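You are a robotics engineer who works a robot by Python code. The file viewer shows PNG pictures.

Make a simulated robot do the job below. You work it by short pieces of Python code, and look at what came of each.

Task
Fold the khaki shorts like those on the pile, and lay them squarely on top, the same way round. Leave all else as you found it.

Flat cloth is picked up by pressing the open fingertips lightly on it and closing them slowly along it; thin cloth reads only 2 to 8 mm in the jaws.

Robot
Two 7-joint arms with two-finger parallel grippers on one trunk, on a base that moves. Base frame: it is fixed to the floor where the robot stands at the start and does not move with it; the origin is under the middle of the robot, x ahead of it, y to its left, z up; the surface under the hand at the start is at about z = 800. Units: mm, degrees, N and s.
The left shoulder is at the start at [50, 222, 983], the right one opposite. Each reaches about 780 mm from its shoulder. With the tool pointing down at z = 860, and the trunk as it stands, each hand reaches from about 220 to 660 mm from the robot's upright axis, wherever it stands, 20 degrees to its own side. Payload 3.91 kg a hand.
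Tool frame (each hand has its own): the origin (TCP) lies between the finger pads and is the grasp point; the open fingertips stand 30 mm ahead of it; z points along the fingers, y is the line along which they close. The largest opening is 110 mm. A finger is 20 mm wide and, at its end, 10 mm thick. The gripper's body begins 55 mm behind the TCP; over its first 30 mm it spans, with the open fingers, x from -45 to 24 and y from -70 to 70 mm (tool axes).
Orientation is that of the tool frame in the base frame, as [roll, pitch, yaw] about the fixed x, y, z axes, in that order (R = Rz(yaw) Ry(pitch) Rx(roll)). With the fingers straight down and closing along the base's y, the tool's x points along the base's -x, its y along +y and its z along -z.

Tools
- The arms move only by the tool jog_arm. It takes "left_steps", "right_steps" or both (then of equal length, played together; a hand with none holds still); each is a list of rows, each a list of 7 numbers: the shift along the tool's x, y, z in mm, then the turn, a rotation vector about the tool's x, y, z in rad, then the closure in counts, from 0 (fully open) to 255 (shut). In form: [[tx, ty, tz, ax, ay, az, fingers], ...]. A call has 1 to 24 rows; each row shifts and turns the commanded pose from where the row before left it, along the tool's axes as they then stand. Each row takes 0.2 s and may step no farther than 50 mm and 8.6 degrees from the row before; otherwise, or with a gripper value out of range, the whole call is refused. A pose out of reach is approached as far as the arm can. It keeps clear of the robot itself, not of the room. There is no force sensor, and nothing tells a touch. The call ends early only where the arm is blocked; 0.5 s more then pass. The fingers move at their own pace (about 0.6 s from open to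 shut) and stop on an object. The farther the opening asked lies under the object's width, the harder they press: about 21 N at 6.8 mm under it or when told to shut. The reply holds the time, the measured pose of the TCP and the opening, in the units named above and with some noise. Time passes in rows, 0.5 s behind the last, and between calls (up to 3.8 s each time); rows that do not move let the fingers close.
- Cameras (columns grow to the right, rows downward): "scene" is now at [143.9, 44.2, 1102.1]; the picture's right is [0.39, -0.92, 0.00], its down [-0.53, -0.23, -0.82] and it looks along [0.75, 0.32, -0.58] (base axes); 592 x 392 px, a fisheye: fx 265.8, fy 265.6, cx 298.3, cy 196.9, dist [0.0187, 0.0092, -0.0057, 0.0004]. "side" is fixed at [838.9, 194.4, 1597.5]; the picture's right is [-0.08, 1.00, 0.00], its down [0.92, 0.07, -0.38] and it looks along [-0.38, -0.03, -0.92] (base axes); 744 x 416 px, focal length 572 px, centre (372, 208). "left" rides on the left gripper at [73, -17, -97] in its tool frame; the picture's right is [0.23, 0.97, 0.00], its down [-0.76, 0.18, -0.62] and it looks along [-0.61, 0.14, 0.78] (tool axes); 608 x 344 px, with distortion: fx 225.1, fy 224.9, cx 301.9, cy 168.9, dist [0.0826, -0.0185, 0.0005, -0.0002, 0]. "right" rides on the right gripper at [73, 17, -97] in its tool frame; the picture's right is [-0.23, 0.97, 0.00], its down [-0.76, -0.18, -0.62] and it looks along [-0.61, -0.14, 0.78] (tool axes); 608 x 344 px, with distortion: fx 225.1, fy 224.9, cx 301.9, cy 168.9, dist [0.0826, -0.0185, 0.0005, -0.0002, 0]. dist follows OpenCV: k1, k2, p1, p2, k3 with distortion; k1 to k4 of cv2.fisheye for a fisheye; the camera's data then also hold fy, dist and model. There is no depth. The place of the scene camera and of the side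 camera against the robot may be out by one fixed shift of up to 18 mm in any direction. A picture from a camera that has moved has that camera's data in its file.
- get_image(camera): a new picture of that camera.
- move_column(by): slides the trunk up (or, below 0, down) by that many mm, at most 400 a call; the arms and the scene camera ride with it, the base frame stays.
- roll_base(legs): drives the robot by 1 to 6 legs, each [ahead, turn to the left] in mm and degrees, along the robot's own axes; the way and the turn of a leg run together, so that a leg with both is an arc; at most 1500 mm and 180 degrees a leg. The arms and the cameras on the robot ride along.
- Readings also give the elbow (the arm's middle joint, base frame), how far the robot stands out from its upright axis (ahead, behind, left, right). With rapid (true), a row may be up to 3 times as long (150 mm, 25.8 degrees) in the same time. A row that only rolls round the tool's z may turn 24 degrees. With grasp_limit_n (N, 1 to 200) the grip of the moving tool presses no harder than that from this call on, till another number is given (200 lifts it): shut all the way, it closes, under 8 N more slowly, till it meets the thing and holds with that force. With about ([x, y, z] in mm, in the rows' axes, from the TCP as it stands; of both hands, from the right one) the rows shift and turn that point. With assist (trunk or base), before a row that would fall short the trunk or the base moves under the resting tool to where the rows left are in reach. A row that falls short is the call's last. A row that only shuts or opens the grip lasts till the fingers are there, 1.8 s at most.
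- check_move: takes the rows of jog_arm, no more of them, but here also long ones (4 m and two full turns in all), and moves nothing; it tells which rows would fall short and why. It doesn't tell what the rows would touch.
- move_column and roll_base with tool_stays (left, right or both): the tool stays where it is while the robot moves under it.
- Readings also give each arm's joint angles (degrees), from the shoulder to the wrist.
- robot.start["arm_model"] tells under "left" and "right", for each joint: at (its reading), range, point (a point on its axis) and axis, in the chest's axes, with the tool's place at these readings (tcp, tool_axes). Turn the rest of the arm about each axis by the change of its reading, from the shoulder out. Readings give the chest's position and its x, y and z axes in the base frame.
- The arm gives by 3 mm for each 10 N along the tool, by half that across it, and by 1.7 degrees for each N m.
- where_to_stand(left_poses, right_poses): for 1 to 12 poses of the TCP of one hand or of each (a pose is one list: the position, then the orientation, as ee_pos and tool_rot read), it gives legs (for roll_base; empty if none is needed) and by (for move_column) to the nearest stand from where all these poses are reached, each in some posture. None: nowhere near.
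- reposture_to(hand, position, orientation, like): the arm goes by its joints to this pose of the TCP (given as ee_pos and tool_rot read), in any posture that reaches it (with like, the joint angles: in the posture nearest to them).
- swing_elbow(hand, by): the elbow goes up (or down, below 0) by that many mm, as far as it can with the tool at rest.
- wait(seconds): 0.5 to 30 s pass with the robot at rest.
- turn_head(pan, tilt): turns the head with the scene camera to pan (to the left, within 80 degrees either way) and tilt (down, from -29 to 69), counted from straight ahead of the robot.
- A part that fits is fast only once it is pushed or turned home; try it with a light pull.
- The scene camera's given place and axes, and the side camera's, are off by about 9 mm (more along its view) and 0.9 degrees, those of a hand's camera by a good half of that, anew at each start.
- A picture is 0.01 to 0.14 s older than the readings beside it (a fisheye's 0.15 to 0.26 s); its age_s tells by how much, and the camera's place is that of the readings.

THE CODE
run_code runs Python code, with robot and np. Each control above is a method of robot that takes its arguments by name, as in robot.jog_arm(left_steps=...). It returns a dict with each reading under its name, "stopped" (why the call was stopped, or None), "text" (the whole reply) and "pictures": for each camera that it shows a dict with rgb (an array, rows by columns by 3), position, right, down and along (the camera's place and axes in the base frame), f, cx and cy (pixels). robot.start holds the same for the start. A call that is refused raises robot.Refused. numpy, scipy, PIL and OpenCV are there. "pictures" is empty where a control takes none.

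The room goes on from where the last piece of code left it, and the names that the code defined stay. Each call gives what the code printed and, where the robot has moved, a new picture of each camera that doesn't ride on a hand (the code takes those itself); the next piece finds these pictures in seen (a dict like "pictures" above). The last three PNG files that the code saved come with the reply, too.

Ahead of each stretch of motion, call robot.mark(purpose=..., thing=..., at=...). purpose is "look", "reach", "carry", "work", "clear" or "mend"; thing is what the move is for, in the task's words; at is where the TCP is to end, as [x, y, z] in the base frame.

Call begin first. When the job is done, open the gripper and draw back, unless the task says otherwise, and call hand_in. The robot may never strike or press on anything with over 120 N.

Request:
begin()

```text
The code runs in /workdir/runs/start0.
time: 0.0
left_ee_pos: [398.7, 399.5, 970.0]
left_tool_rot: [180.0, 0.0, -180.0]
left_grip_width: 110.1
left_joint angles: [-20.7, 120.0, 31.6, 93.8, 118.5, -95.3, 18.7]
left_elbow: [119.2, 475.0, 1124.4]
right_ee_pos: [401.7, -35.4, 1034.8]
right_tool_rot: [-180.0, 0.0, 180.0]
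right_grip_width: 110.0
right_joint angles: [111.6, 15.0, -71.6, 82.7, -70.3, 115.2, -104.4]
right_elbow: [322.4, -280.6, 1095.8]
trunk travel left (down, up): [-225.0, 257.0]
robot x, y, heading: [4.0, -2.5, 0.0]
stands out: [447.0, 293.0, 544.0, 349.0]
chest position: [-0.3, 0.5, 984.0]
chest axes: [[1.0, 0.0, 0.0], [0.0, 1.0, 0.0], [0.0, 0.0, 1.0]]
head pan, tilt: [23.1, 35.3]
at 0 s; pictures: scene, side
```

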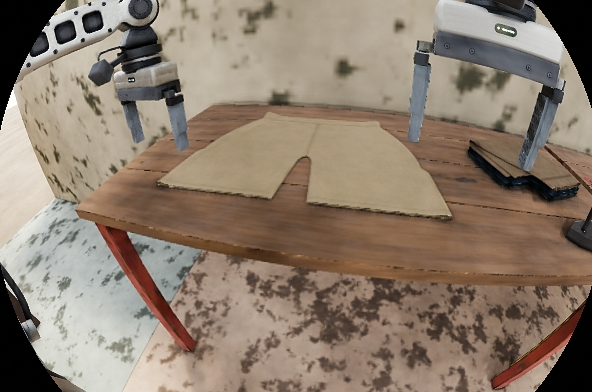

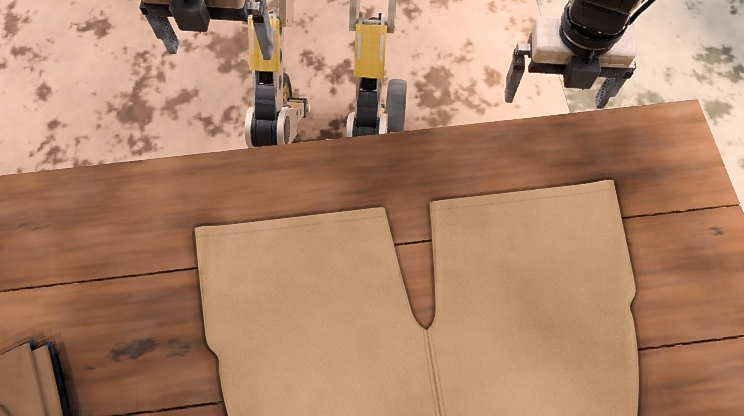

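```python
import json
from PIL import Image
s=robot.start
print(s.keys())
print(s['text'])
print(s['arm_model'])
for k,p in s['pictures'].items():
    print(k,{a:b for a,b in p.items() if a!='rgb'})
def save(p,name,scale=2,box=None):
    im=Image.fromarray(p['rgb'] if isinstance(p,dict) else p)
    if box: im=im.crop(box)
    im=im.resize((int(im.width*scale),int(im.height*scale)),Image.LANCZOS)
    im.save(name)
L=robot.get_image(camera='left'); R=robot.get_image(camera='right')
print(L.keys())
save(s['pictures']['scene'],'a.png',3)
save(L['pictures']['left'],'b.png',2)
save(R['pictures']['right'],'c.png',2)
```

```text
dict_keys(['stopped', 'text', 'time', 'left_ee_pos', 'left_tool_rot', 'left_grip_width', 'left_joint angles', 'left_elbow', 'right_ee_pos', 'right_tool_rot', 'right_grip_width', 'right_joint angles', 'right_elbow', 'trunk travel left (down, up)', 'robot x, y, heading', 'stands out', 'chest position', 'chest axes', 'head pan, tilt', 'pictures', 'arm_model'])
time: 0.0
left_ee_pos: [398.7, 399.5, 970.0]
left_tool_rot: [180.0, 0.0, -180.0]
left_grip_width: 110.1
left_joint angles: [-20.7, 120.0, 31.6, 93.8, 118.5, -95.3, 18.7]
left_elbow: [119.2, 475.0, 1124.4]
right_ee_pos: [401.7, -35.4, 1034.8]
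right_tool_rot: [-180.0, 0.0, 180.0]
right_grip_width: 110.0
right_joint angles: [111.6, 15.0, -71.6, 82.7, -70.3, 115.2, -104.4]
right_elbow: [322.4, -280.6, 1095.8]
trunk travel left (down, up): [-225.0, 257.0]
robot x, y, heading: [4.0, -2.5, 0.0]
stands out: [447.0, 293.0, 544.0, 349.0]
chest position: [-0.3, 0.5, 984.0]
chest axes: [[1.0, 0.0, 0.0], [0.0, 1.0, 0.0], [0.0, 0.0, 1.0]]
head pan, tilt: [23.1, 35.3]
{'left': {'at': [-20.7, 119.99, 31.59, 93.75, 118.46, -95.29, 18.69], 'range': [[-66.0, 170.0], [-23.0, 147.0], [-147.0, 147.0], [2.0, 144.0], [-164.0, 164.0], [-115.0, 115.0], [-172.0, 172.0]], 'point': [[50.0, 157.8, 0.0], [50.0, 222.2, 0.0], [65.8, 299.6, 41.7], [121.7, 474.8, 141.6], [213.5, 462.4, 159.6], [398.3, 400.1, 177.7], [398.3, 400.1, 122.7]], 'axis': [[0.0, -1.0, 0.0], [0.9354, 0.0, -0.3535], [-0.1767, -0.8661, -0.4676], [0.2292, 0.4258, -0.8753], [-0.9436, 0.3179, -0.0924], [-0.3193, -0.9477, -0.0002], [-0.0003, -0.0001, 1.0]], 'slides': [False, False, False, False, False, False, False], 'tcp': [398.3, 400.2, -12.3], 'tool_axes': [[-1.0, -0.0012, -0.0003], [-0.0012, 1.0, 0.0001], [0.0003, 0.0001, -1.0]]}, 'right': {'at': [111.62, 15.02, -71.63, 82.73, -70.35, 115.16, -104.38], 'range': [[-66.0, 170.0], [-23.0, 147.0], [-147.0, 147.0], [2.0, 144.0], [-164.0, 164.0], [-115.0, 115.0], [-172.0, 172.0]], 'point': [[50.0, -157.8, 0.0], [50.0, -222.2, 0.0], [130.2, -245.4, 31.8], [319.5, -281.0, 113.6], [357.8, -207.7, 158.9], [401.9, -36.1, 242.2], [401.9, -36.1, 187.2]], 'axis': [[0.0, -1.0, 0.0], [0.3684, 0.0, -0.9297], [0.8979, -0.2592, 0.3558], [-0.4256, -0.3044, 0.8522], [0.2252, 0.8765, 0.4255], [-0.9685, 0.2489, -0.0001], [0.0002, 0.0003, -1.0]], 'slides': [False, False, False, False, False, False, False], 'tcp': [401.9, -36.0, 52.2], 'tool_axes':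 [[-1.0, 0.0006, -0.0002], [0.0006, 1.0, 0.0003], [0.0002, 0.0003, -1.0]]}}
scene {'position': array([ 143.9,   44.2, 1102.1]), 'right': array([ 0.3917, -0.9201,  0.    ]), 'down': array([-0.5319, -0.2265, -0.816 ]), 'along': array([ 0.7508,  0.3197, -0.5781]), 'f': 265.8, 'cx': 298.3, 'cy': 196.9, 'fy': 265.6, 'dist': array([ 0.0187,  0.0092, -0.0057,  0.0004]), 'model': 'fisheye', 'age_s': 0.231}
right {'position': array([ 328.4,  -19.4, 1134.1]), 'right': array([2.279e-01, 9.737e-01, 5.000e-04]), 'down': array([ 0.7613, -0.1785,  0.6234]), 'along': array([ 0.6071, -0.1416, -0.7819]), 'f': 225.1, 'cx': 301.9, 'cy': 168.9, 'fy': 224.9, 'dist': array([ 0.0826, -0.0185,  0.0005, -0.0002,  0.    ]), 'model': 'radial', 'age_s': 0.053}
left {'position': array([ 325.7,  381.9, 1067.5]), 'right': array([-2.277e-01,  9.737e-01, -8.000e-04]), 'down': array([0.7617, 0.1788, 0.6228]), 'along': array([ 0.6065,  0.1412, -0.7824]), 'f': 225.1, 'cx': 301.9, 'cy': 168.9, 'fy': 224.9, 'dist': array([ 0.0826, -0.0185,  0.0005, -0.0002,  0.    ]), 'model': 'radial', 'age_s': 0.046}
side {'position': array([ 838.9,  194.4, 1597.5]), 'right': array([-0.0765,  0.9971,  0.    ]), 'down': array([ 0.9219,  0.0708, -0.381 ]), 'along': array([-0.3799, -0.0292, -0.9246]), 'f': 571.5, 'cx': 372.0, 'cy': 208.0, 'age_s': 0.035}
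dict_keys(['stopped', 'text', 'taken', 'pictures'])
at 0 s; pictures: a.png, b.png, c.png
```

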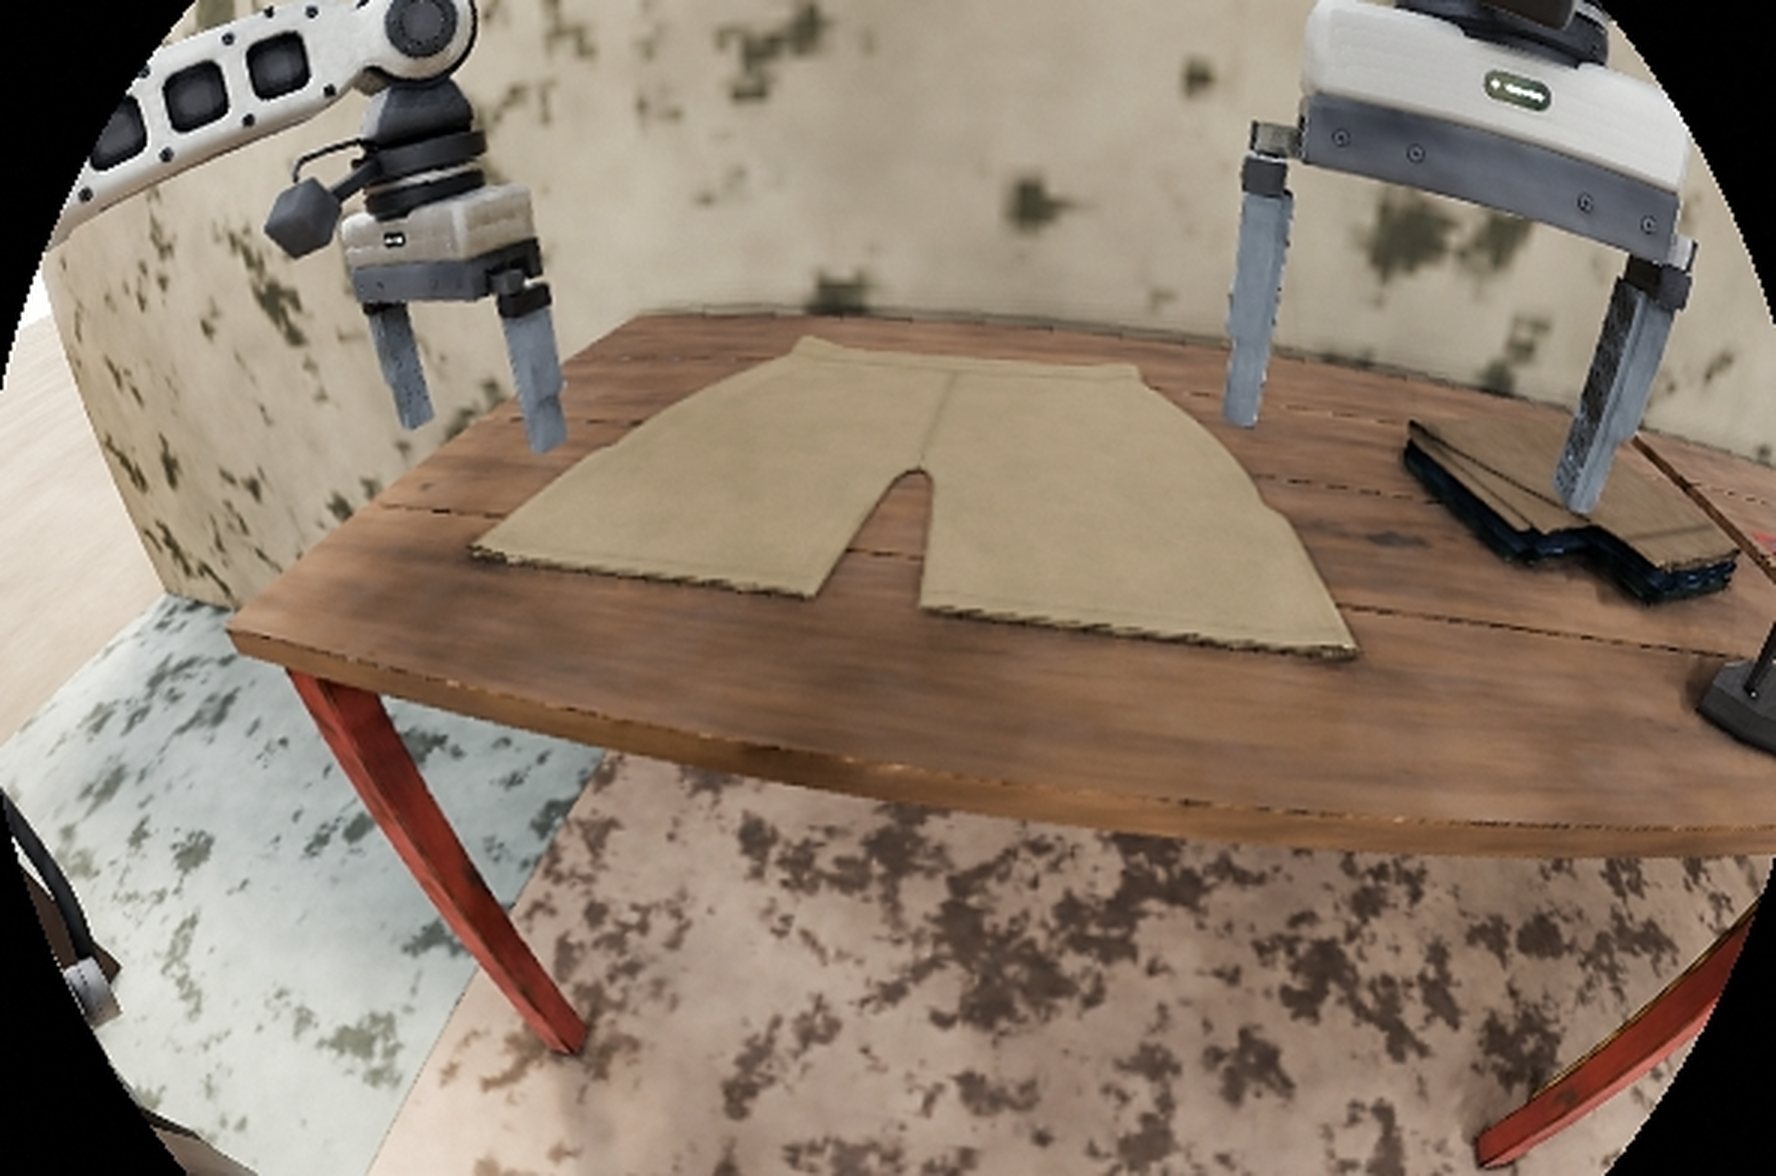

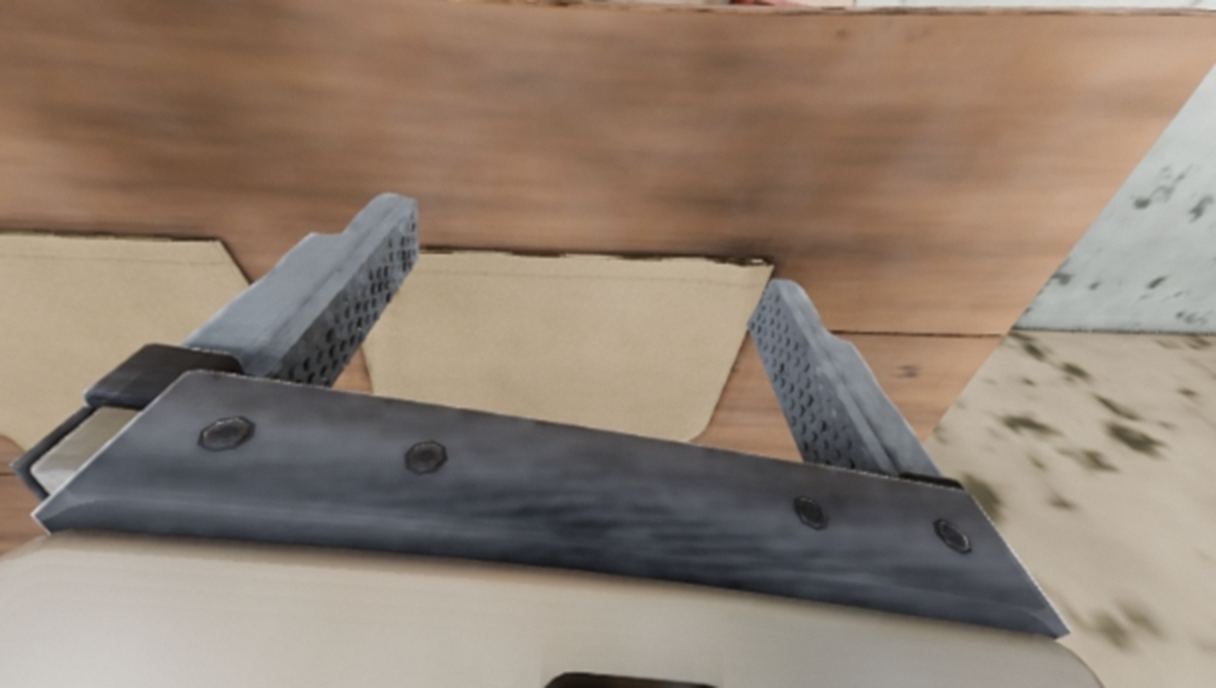

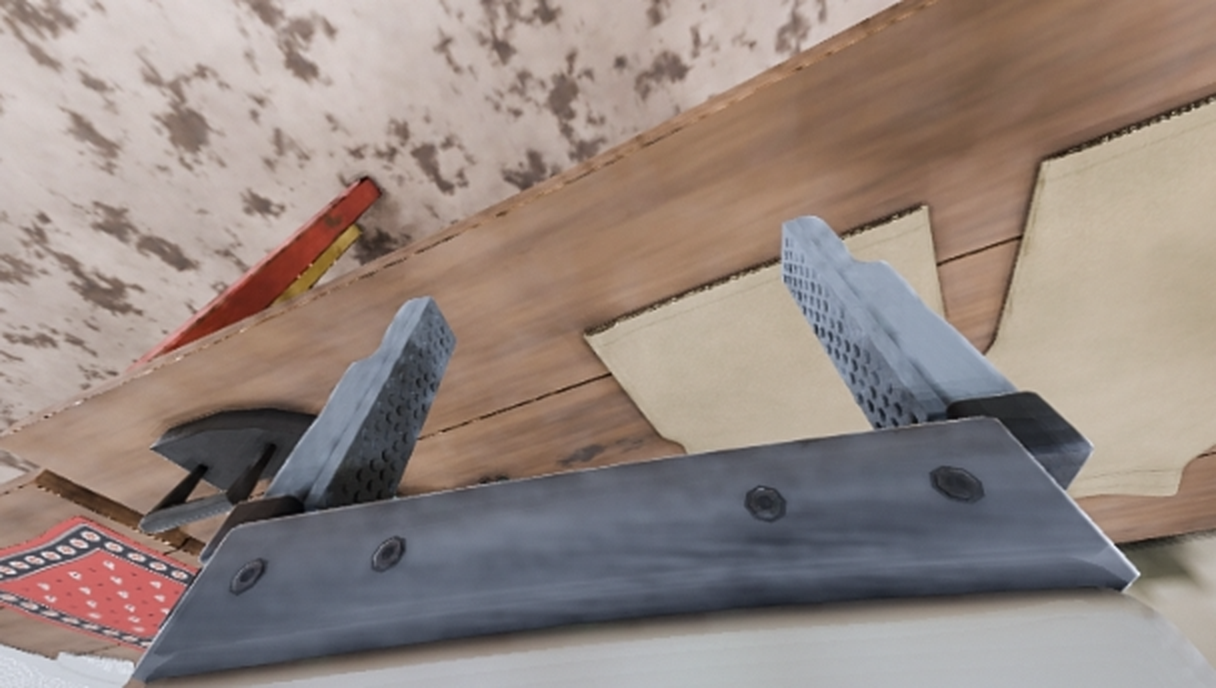

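```python
import cv2
from PIL import ImageDraw
def proj(p,P):
    P=np.asarray(P,float); sh=P.shape[:-1]; P=P.reshape(-1,3)
    d=P-np.asarray(p['position'])
    x=d@np.asarray(p['right']); y=d@np.asarray(p['down']); z=d@np.asarray(p['along'])
    fx=p['f']; fy=p.get('fy',fx); m=p.get('model')
    if m=='fisheye':
        r=np.hypot(x,y); th=np.arctan2(r,z); k=p['dist']
        td=th*(1+k[0]*th**2+k[1]*th**4+k[2]*th**6+k[3]*th**8)
        u=x/np.maximum(r,1e-9)*td; v=y/np.maximum(r,1e-9)*td
        bad=th>1.5
    else:
        bad=z<1
        z=np.maximum(z,1); u=x/z; v=y/z
        if m=='radial':
            k1,k2,p1,p2,k3=p['dist']; r2=u*u+v*v; bad|=r2>3.0
            c=1+k1*r2+k2*r2**2+k3*r2**3
            u,v=u*c+2*p1*u*v+p2*(r2+2*u*u), v*c+p1*(r2+2*v*v)+2*p2*u*v
    o=np.stack([u*fx+p['cx'],v*fy+p['cy']],-1); o[bad]=-1000
    return o.reshape(*sh,2)
def ray(p,u,v):
    fx=p['f']; fy=p.get('fy',fx); m=p.get('model')
    K=np.array([[fx,0,p['cx']],[0,fy,p['cy']],[0,0,1.]])
    pt=np.array([[[u,v]]],float)
    if m=='fisheye': a=cv2.fisheye.undistortPoints(pt,K,np.array(p['dist']).reshape(4,1))[0,0]
    elif m=='radial': a=cv2.undistortPointsIter(pt,K,np.array(p['dist']),None,None,(3,100,1e-9))[0,0]
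    else: a=[(u-p['cx'])/fx,(v-p['cy'])/fy]
    d=a[0]*np.asarray(p['right'])+a[1]*np.asarray(p['down'])+np.asarray(p['along'])
    return d/np.linalg.norm(d)
def onz(p,u,v,z=800):
    d=ray(p,u,v); o=np.asarray(p['position']); return o+d*(z-o[2])/d[2]
def tri(obs):
    A=np.zeros((3,3));b=np.zeros(3)
    for p,u,v in obs:
        d=ray(p,u,v); M=np.eye(3)-np.outer(d,d); A+=M; b+=M@np.asarray(p['position'])
    X=np.linalg.solve(A,b)
    return X,[np.linalg.norm(np.cross(X-p['position'],ray(p,u,v))) for p,u,v in obs]
def ortho(p,name,z=800,xr=(300,1100),yr=(-700,700),s=1.0,grid=100):
    xs=np.arange(xr[1],xr[0],-1/s); ys=np.arange(yr[1],yr[0],-1/s)
    X,Y=np.meshgrid(xs,ys,indexing='ij')
    uv=proj(p,np.stack([X,Y,np.full_like(X,z)],-1)).astype(np.float32)
    im=cv2.remap(p['rgb'],uv[...,0],uv[...,1],cv2.INTER_CUBIC)
    raw=im.copy()
    I=Image.fromarray(im); D=ImageDraw.Draw(I,'RGBA')
    if grid:
        for x in range(int(np.ceil(xr[0]/grid)*grid),int(xr[1])+1,grid):
            r=(xr[1]-x)*s; D.line([0,r,I.width,r],fill=(0,255,255,70)); D.text((2,r+1),str(x),fill=(255,255,0,255))
        for y in range(int(np.ceil(yr[0]/grid)*grid),int(yr[1])+1,grid):
            c=(yr[1]-y)*s; D.line([c,0,c,I.height],fill=(0,255,255,70)); D.text((c+2,2),str(y),fill=(255,255,0,255))
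    if name: I.save(name)
    return raw
S0=s['pictures']
ortho(S0['scene'],'a.png',s=1.2); ortho(S0['side'],'b.png',s=1.2); ortho(S0['right'],'c.png',s=1.2)
print(tri([(S0['scene'],1358/3,655/3),(S0['side'],195,228),(S0['right'],585/2,334/2)]))
print(tri([(S0['scene'],470/3,548/3),(S0['side'],613,180),(S0['left'],773/2,263/2)]))
print(tri([(S0['scene'],920/3,468/3),(S0['side'],427,329)]))
print(tri([(S0['scene'],228/3,628/3),(S0['side'],698,99)]))
```

```text
(array([568.1533524 , -89.41365053, 813.39227401]), [np.float64(0.4300128566879954), np.float64(3.14132120783931), np.float64(3.554695020920553)])
(array([444.09153791, 524.36254622, 811.15950859]), [np.float64(3.3289998916335537), np.float64(6.170372228951035), np.float64(5.276348814099054)])
(array([689.27311115, 256.38428369, 810.94192485]), [np.float64(2.066995342308775), np.float64(2.066995342308865)])
(array([284.41277454, 681.32509686, 800.24093927]), [np.float64(6.11593145316417), np.float64(6.115931453164221)])
at 0 s; pictures: a.png, b.png, c.png
```

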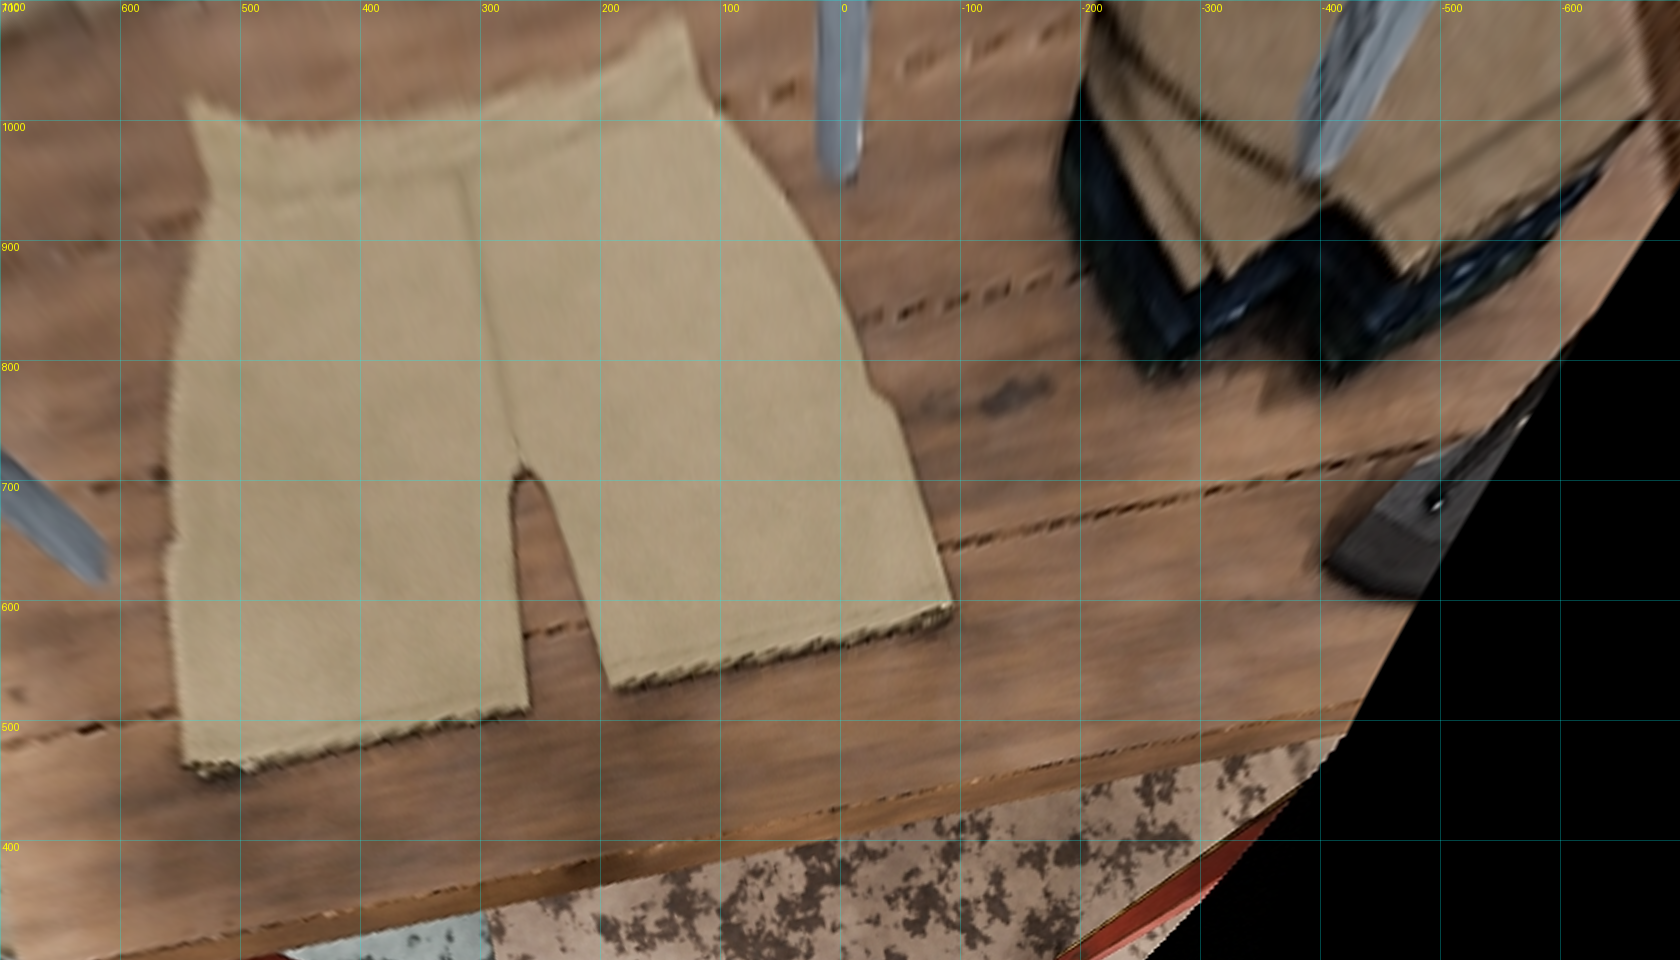

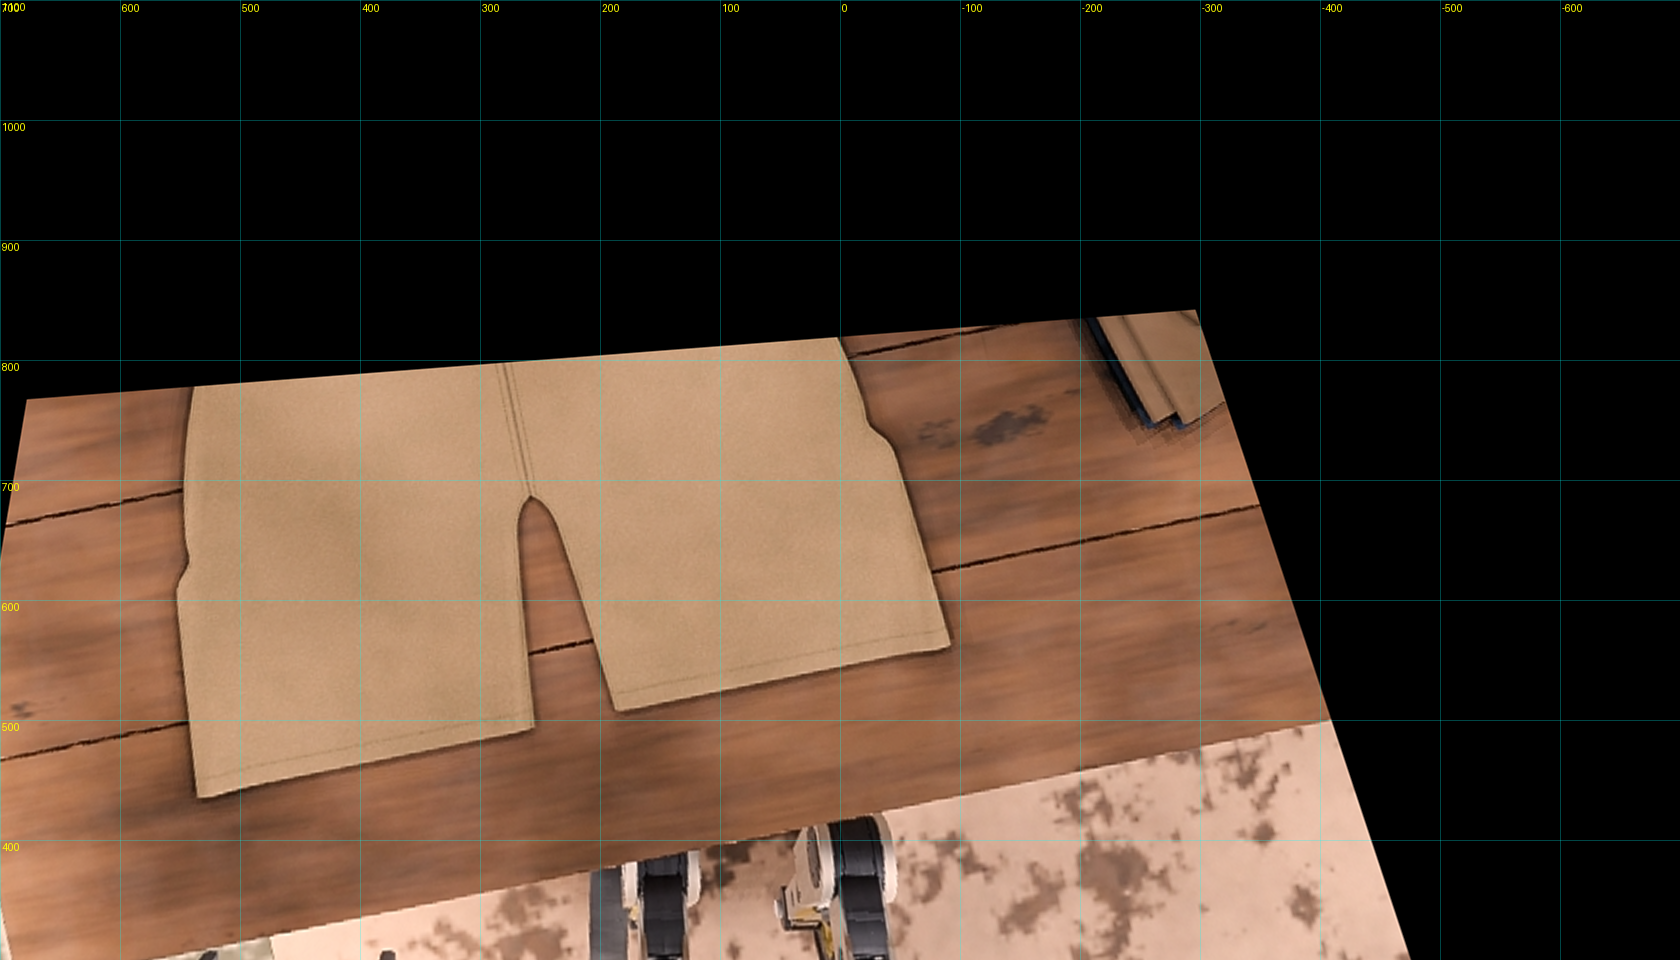

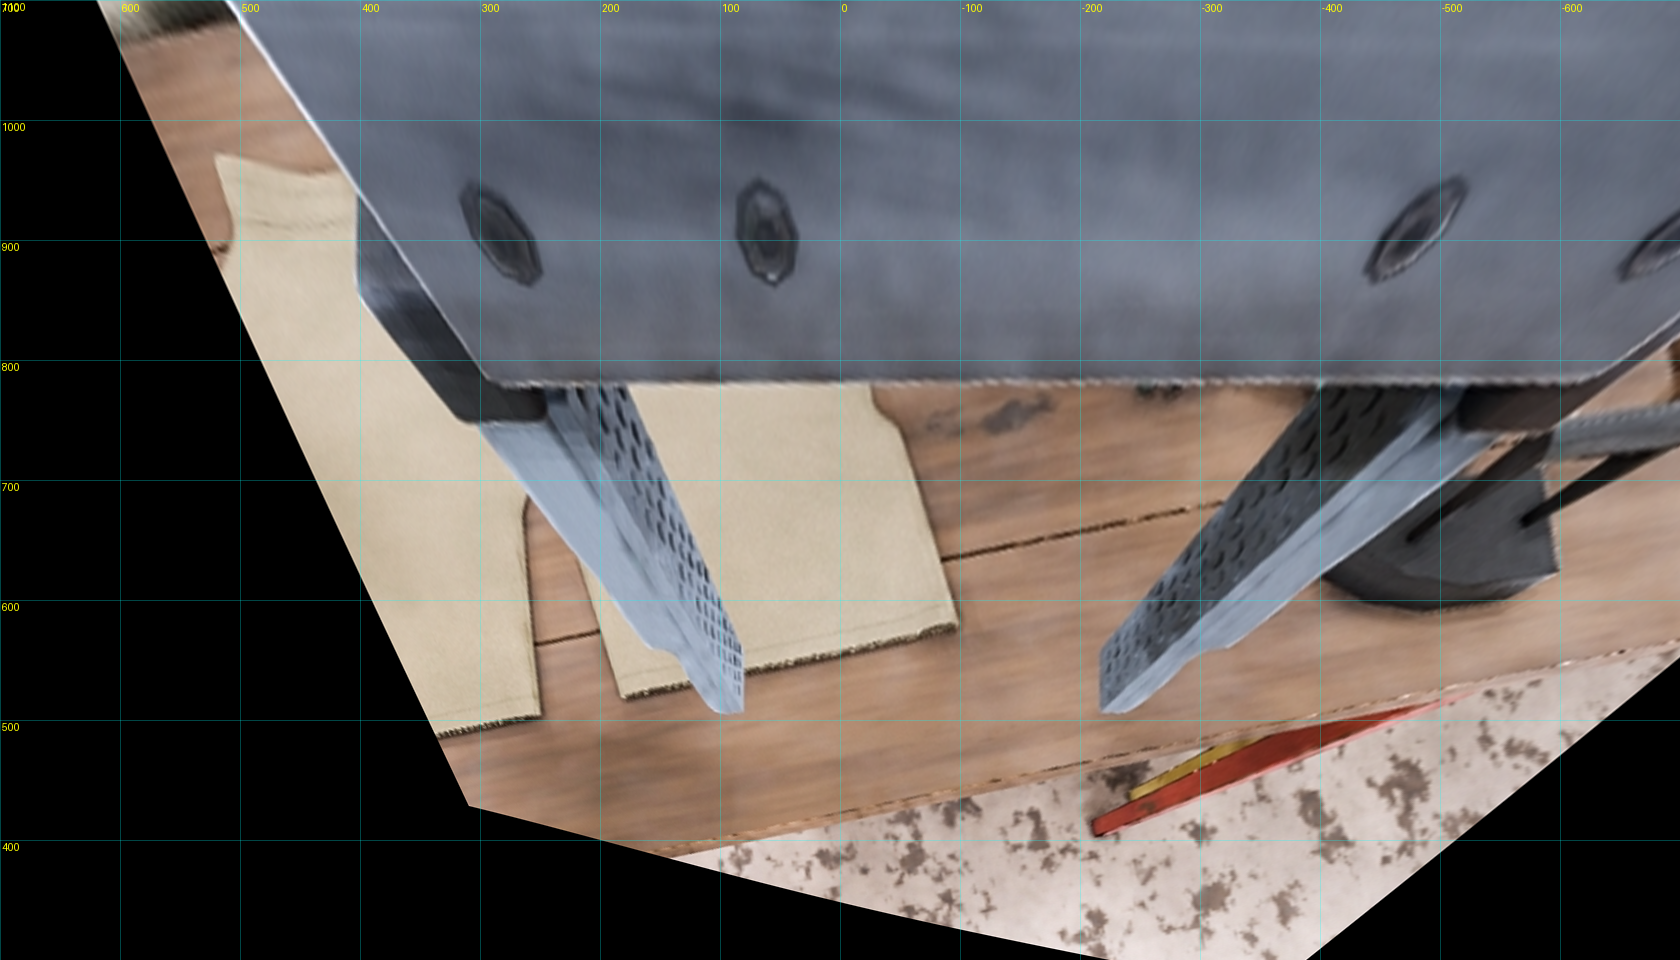

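```python
robot.mark(purpose="look",thing="the pile of folded shorts",at=[402,-35,1275])
r=robot.move_column(by=240)
r=robot.turn_head(pan=-10,tilt=38)
print(r['text'])
P1=robot.get_image(camera='scene')['pictures']['scene']
save(P1,'a.png',3)
ortho(P1,'b.png',z=805,xr=(300,1300),yr=(-900,700),s=1.1)
```

```text
time: 4.8
left_ee_pos: [398.3, 400.4, 1210.5]
left_tool_rot: [180.0, 0.0, -180.0]
left_grip_width: 110.1
left_joint angles: [-20.7, 120.0, 31.6, 93.7, 118.4, -95.4, 18.7]
left_elbow: [119.5, 473.0, 1367.2]
right_ee_pos: [401.5, -36.3, 1274.5]
right_tool_rot: [-180.0, 0.0, 180.0]
right_grip_width: 110.0
right_joint angles: [111.5, 15.0, -71.5, 82.8, -70.4, 115.2, -104.3]
right_elbow: [320.4, -281.0, 1337.1]
trunk travel left (down, up): [-465.0, 17.0]
robot x, y, heading: [4.0, -2.5, 0.0]
stands out: [447.0, 293.0, 544.0, 349.0]
chest position: [0.9, 1.3, 1222.1]
chest axes: [[1.0, 0.0, 0.0], [0.0, 1.0, 0.0], [0.0, 0.0, 1.0]]
head pan, tilt: [-9.9, 38.1]
at 5 s; pictures: scene, side, a.png, b.png
```

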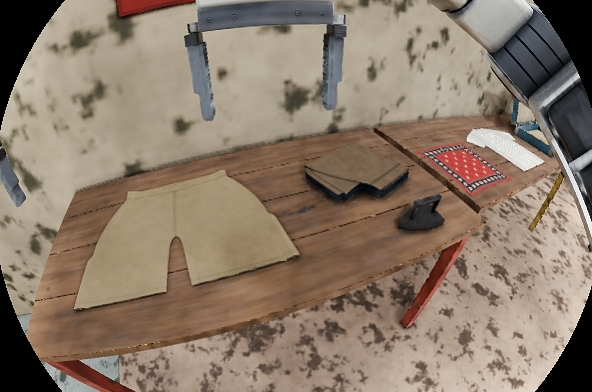

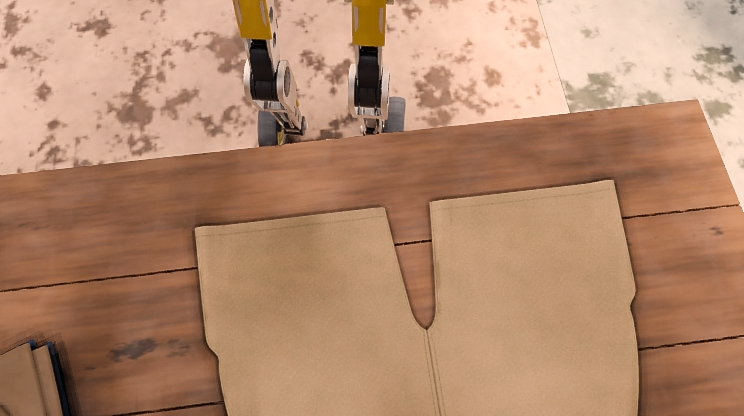

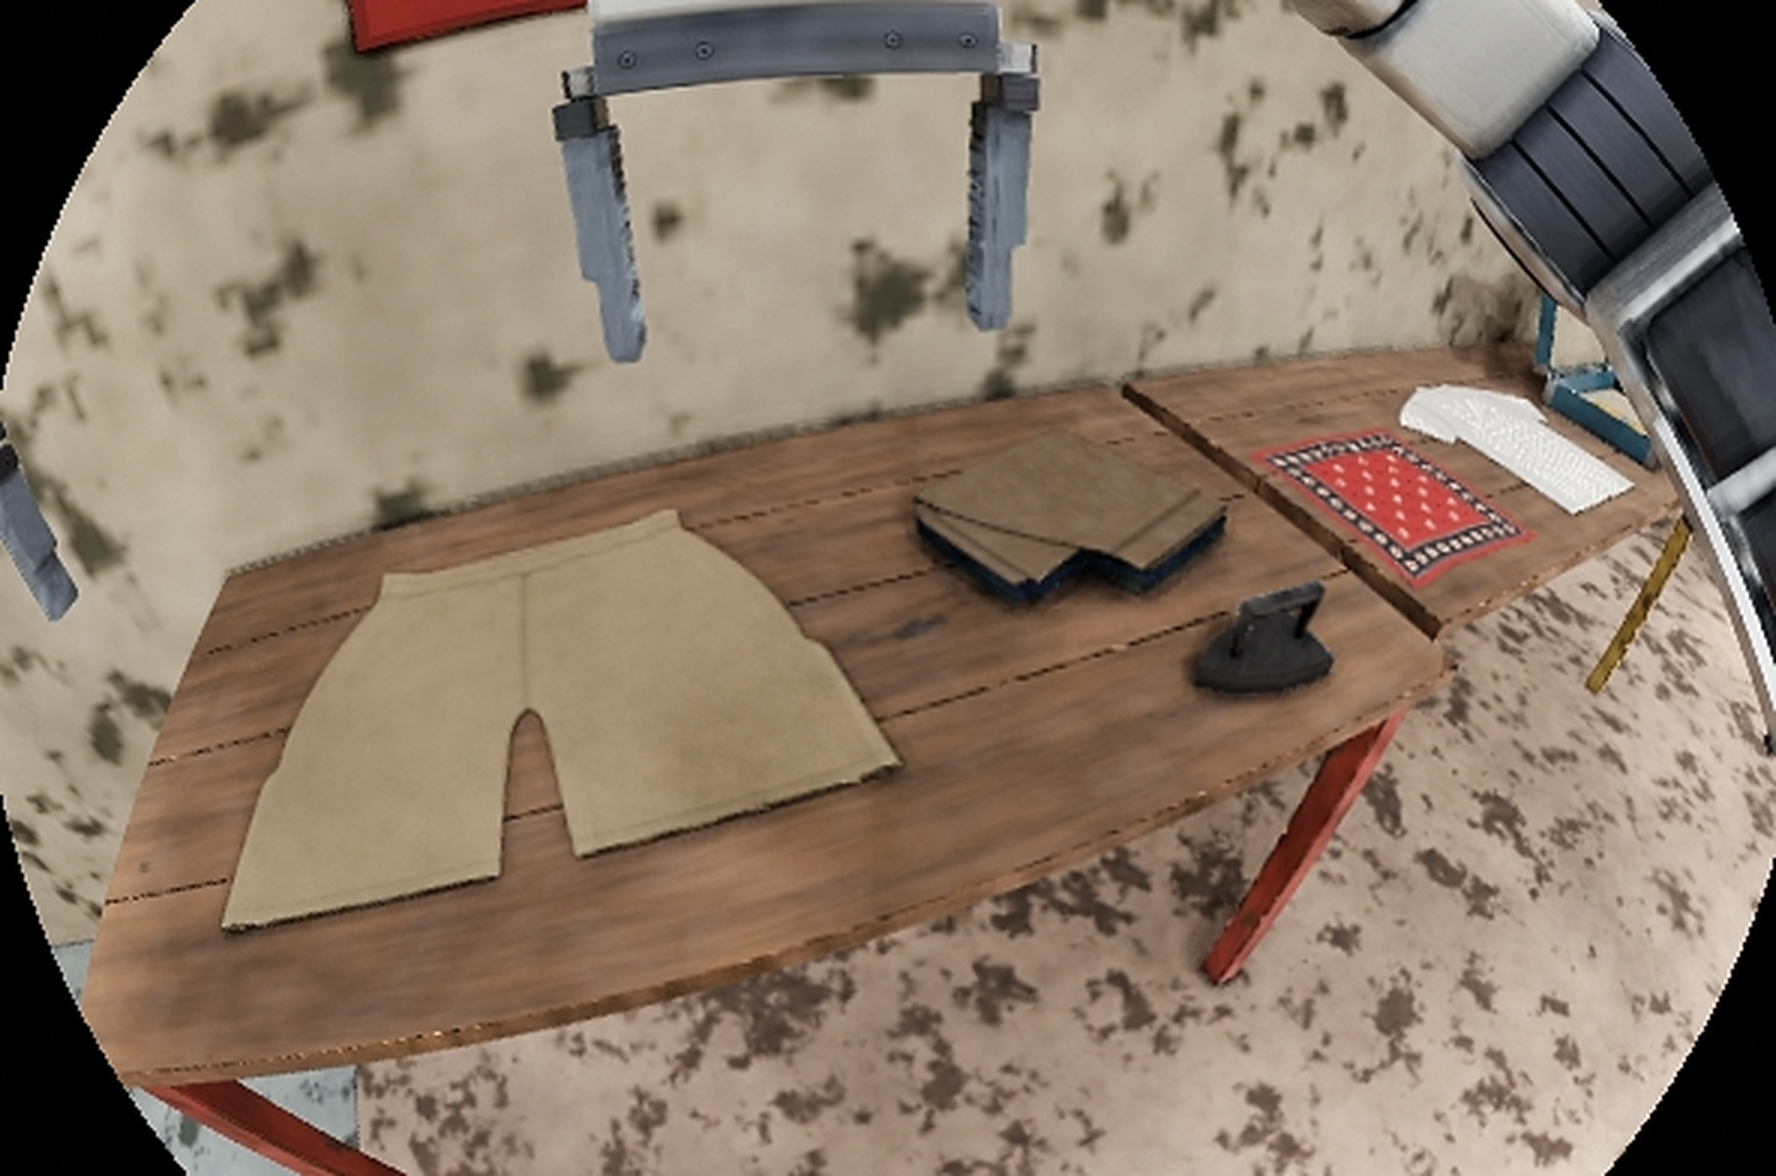

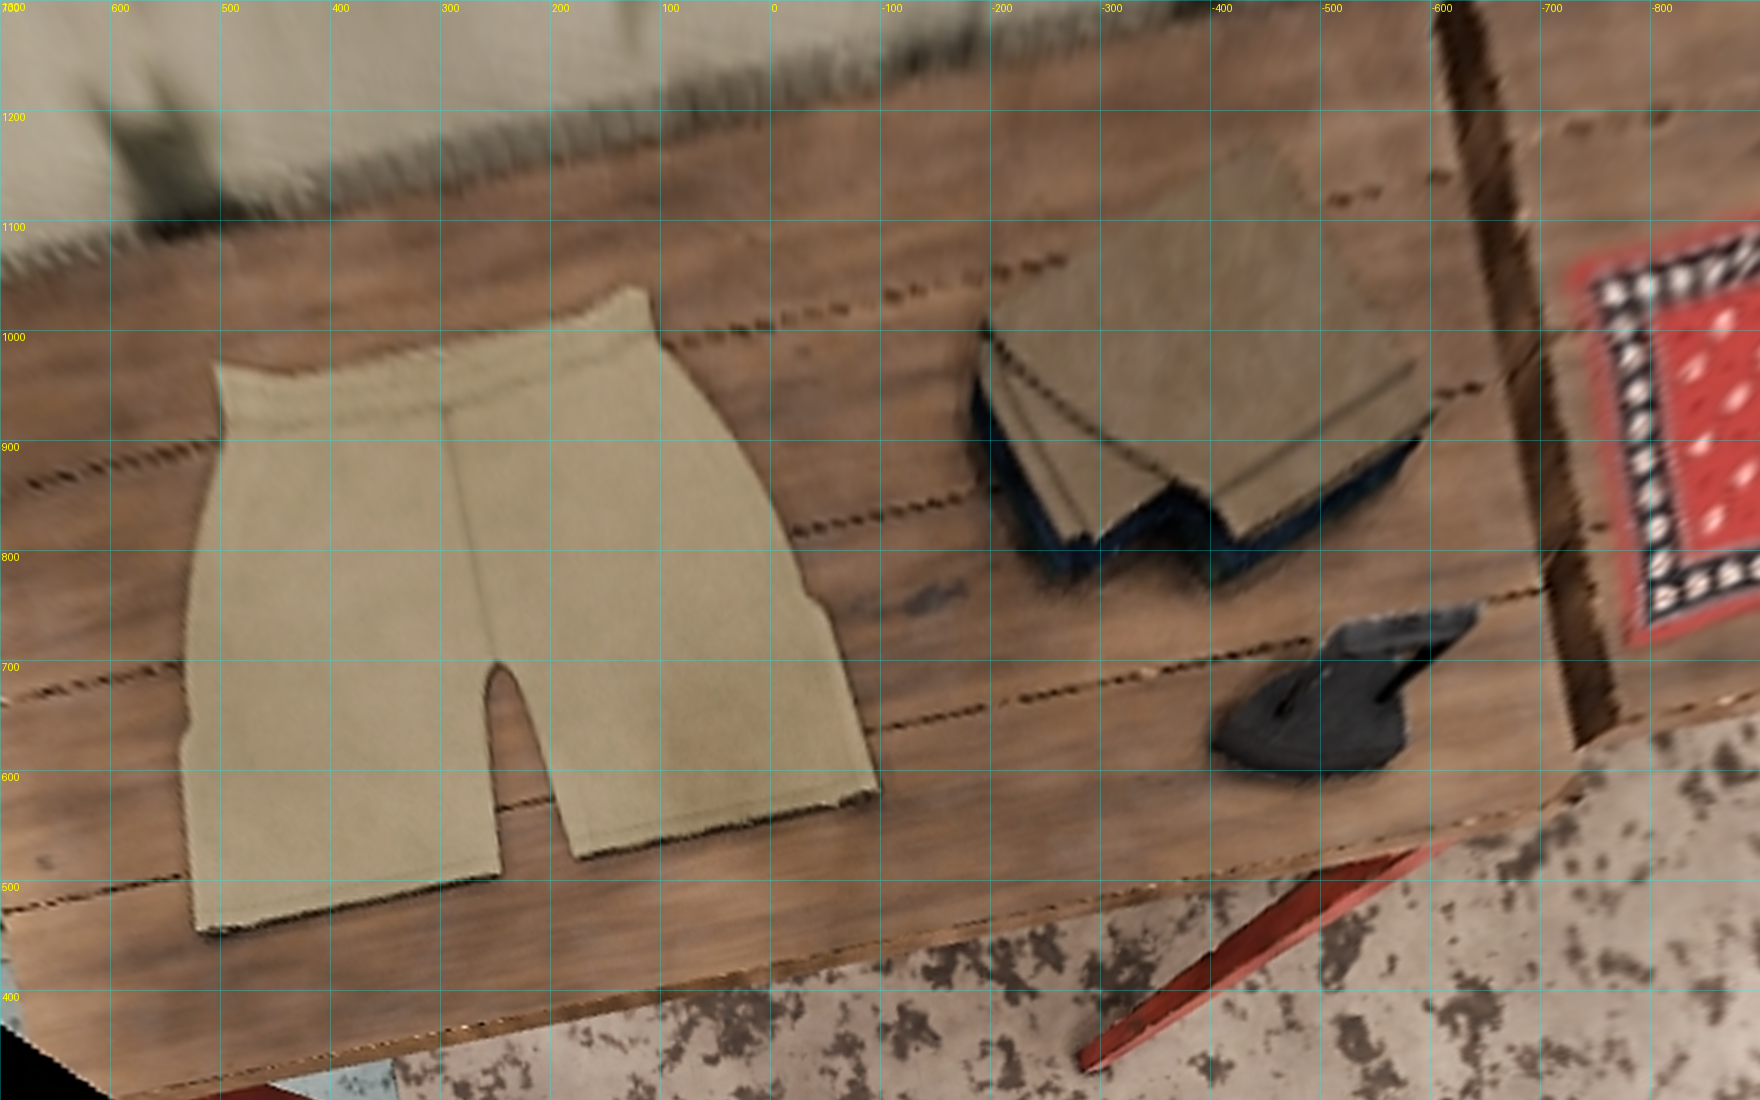

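```python
def avg(cam,n=6):
    ps=[robot.get_image(camera=cam)['pictures'][cam] for i in range(n)]
    p=dict(ps[-1]); p['rgb']=np.mean([q['rgb'] for q in ps],0).round().astype(np.uint8)
    for k in ['position','right','down','along']: p[k]=np.mean([q[k] for q in ps],0)
    return p
P1=avg('scene'); SD=avg('side')
save(P1,'a.png',11,(290,130,425,215))
save(SD,'b.png',9,(0,320,110,416))
RR=avg('right',2)
save(RR,'c.png',2.5)
```

```text
at 5 s; pictures: a.png, b.png, c.png
```

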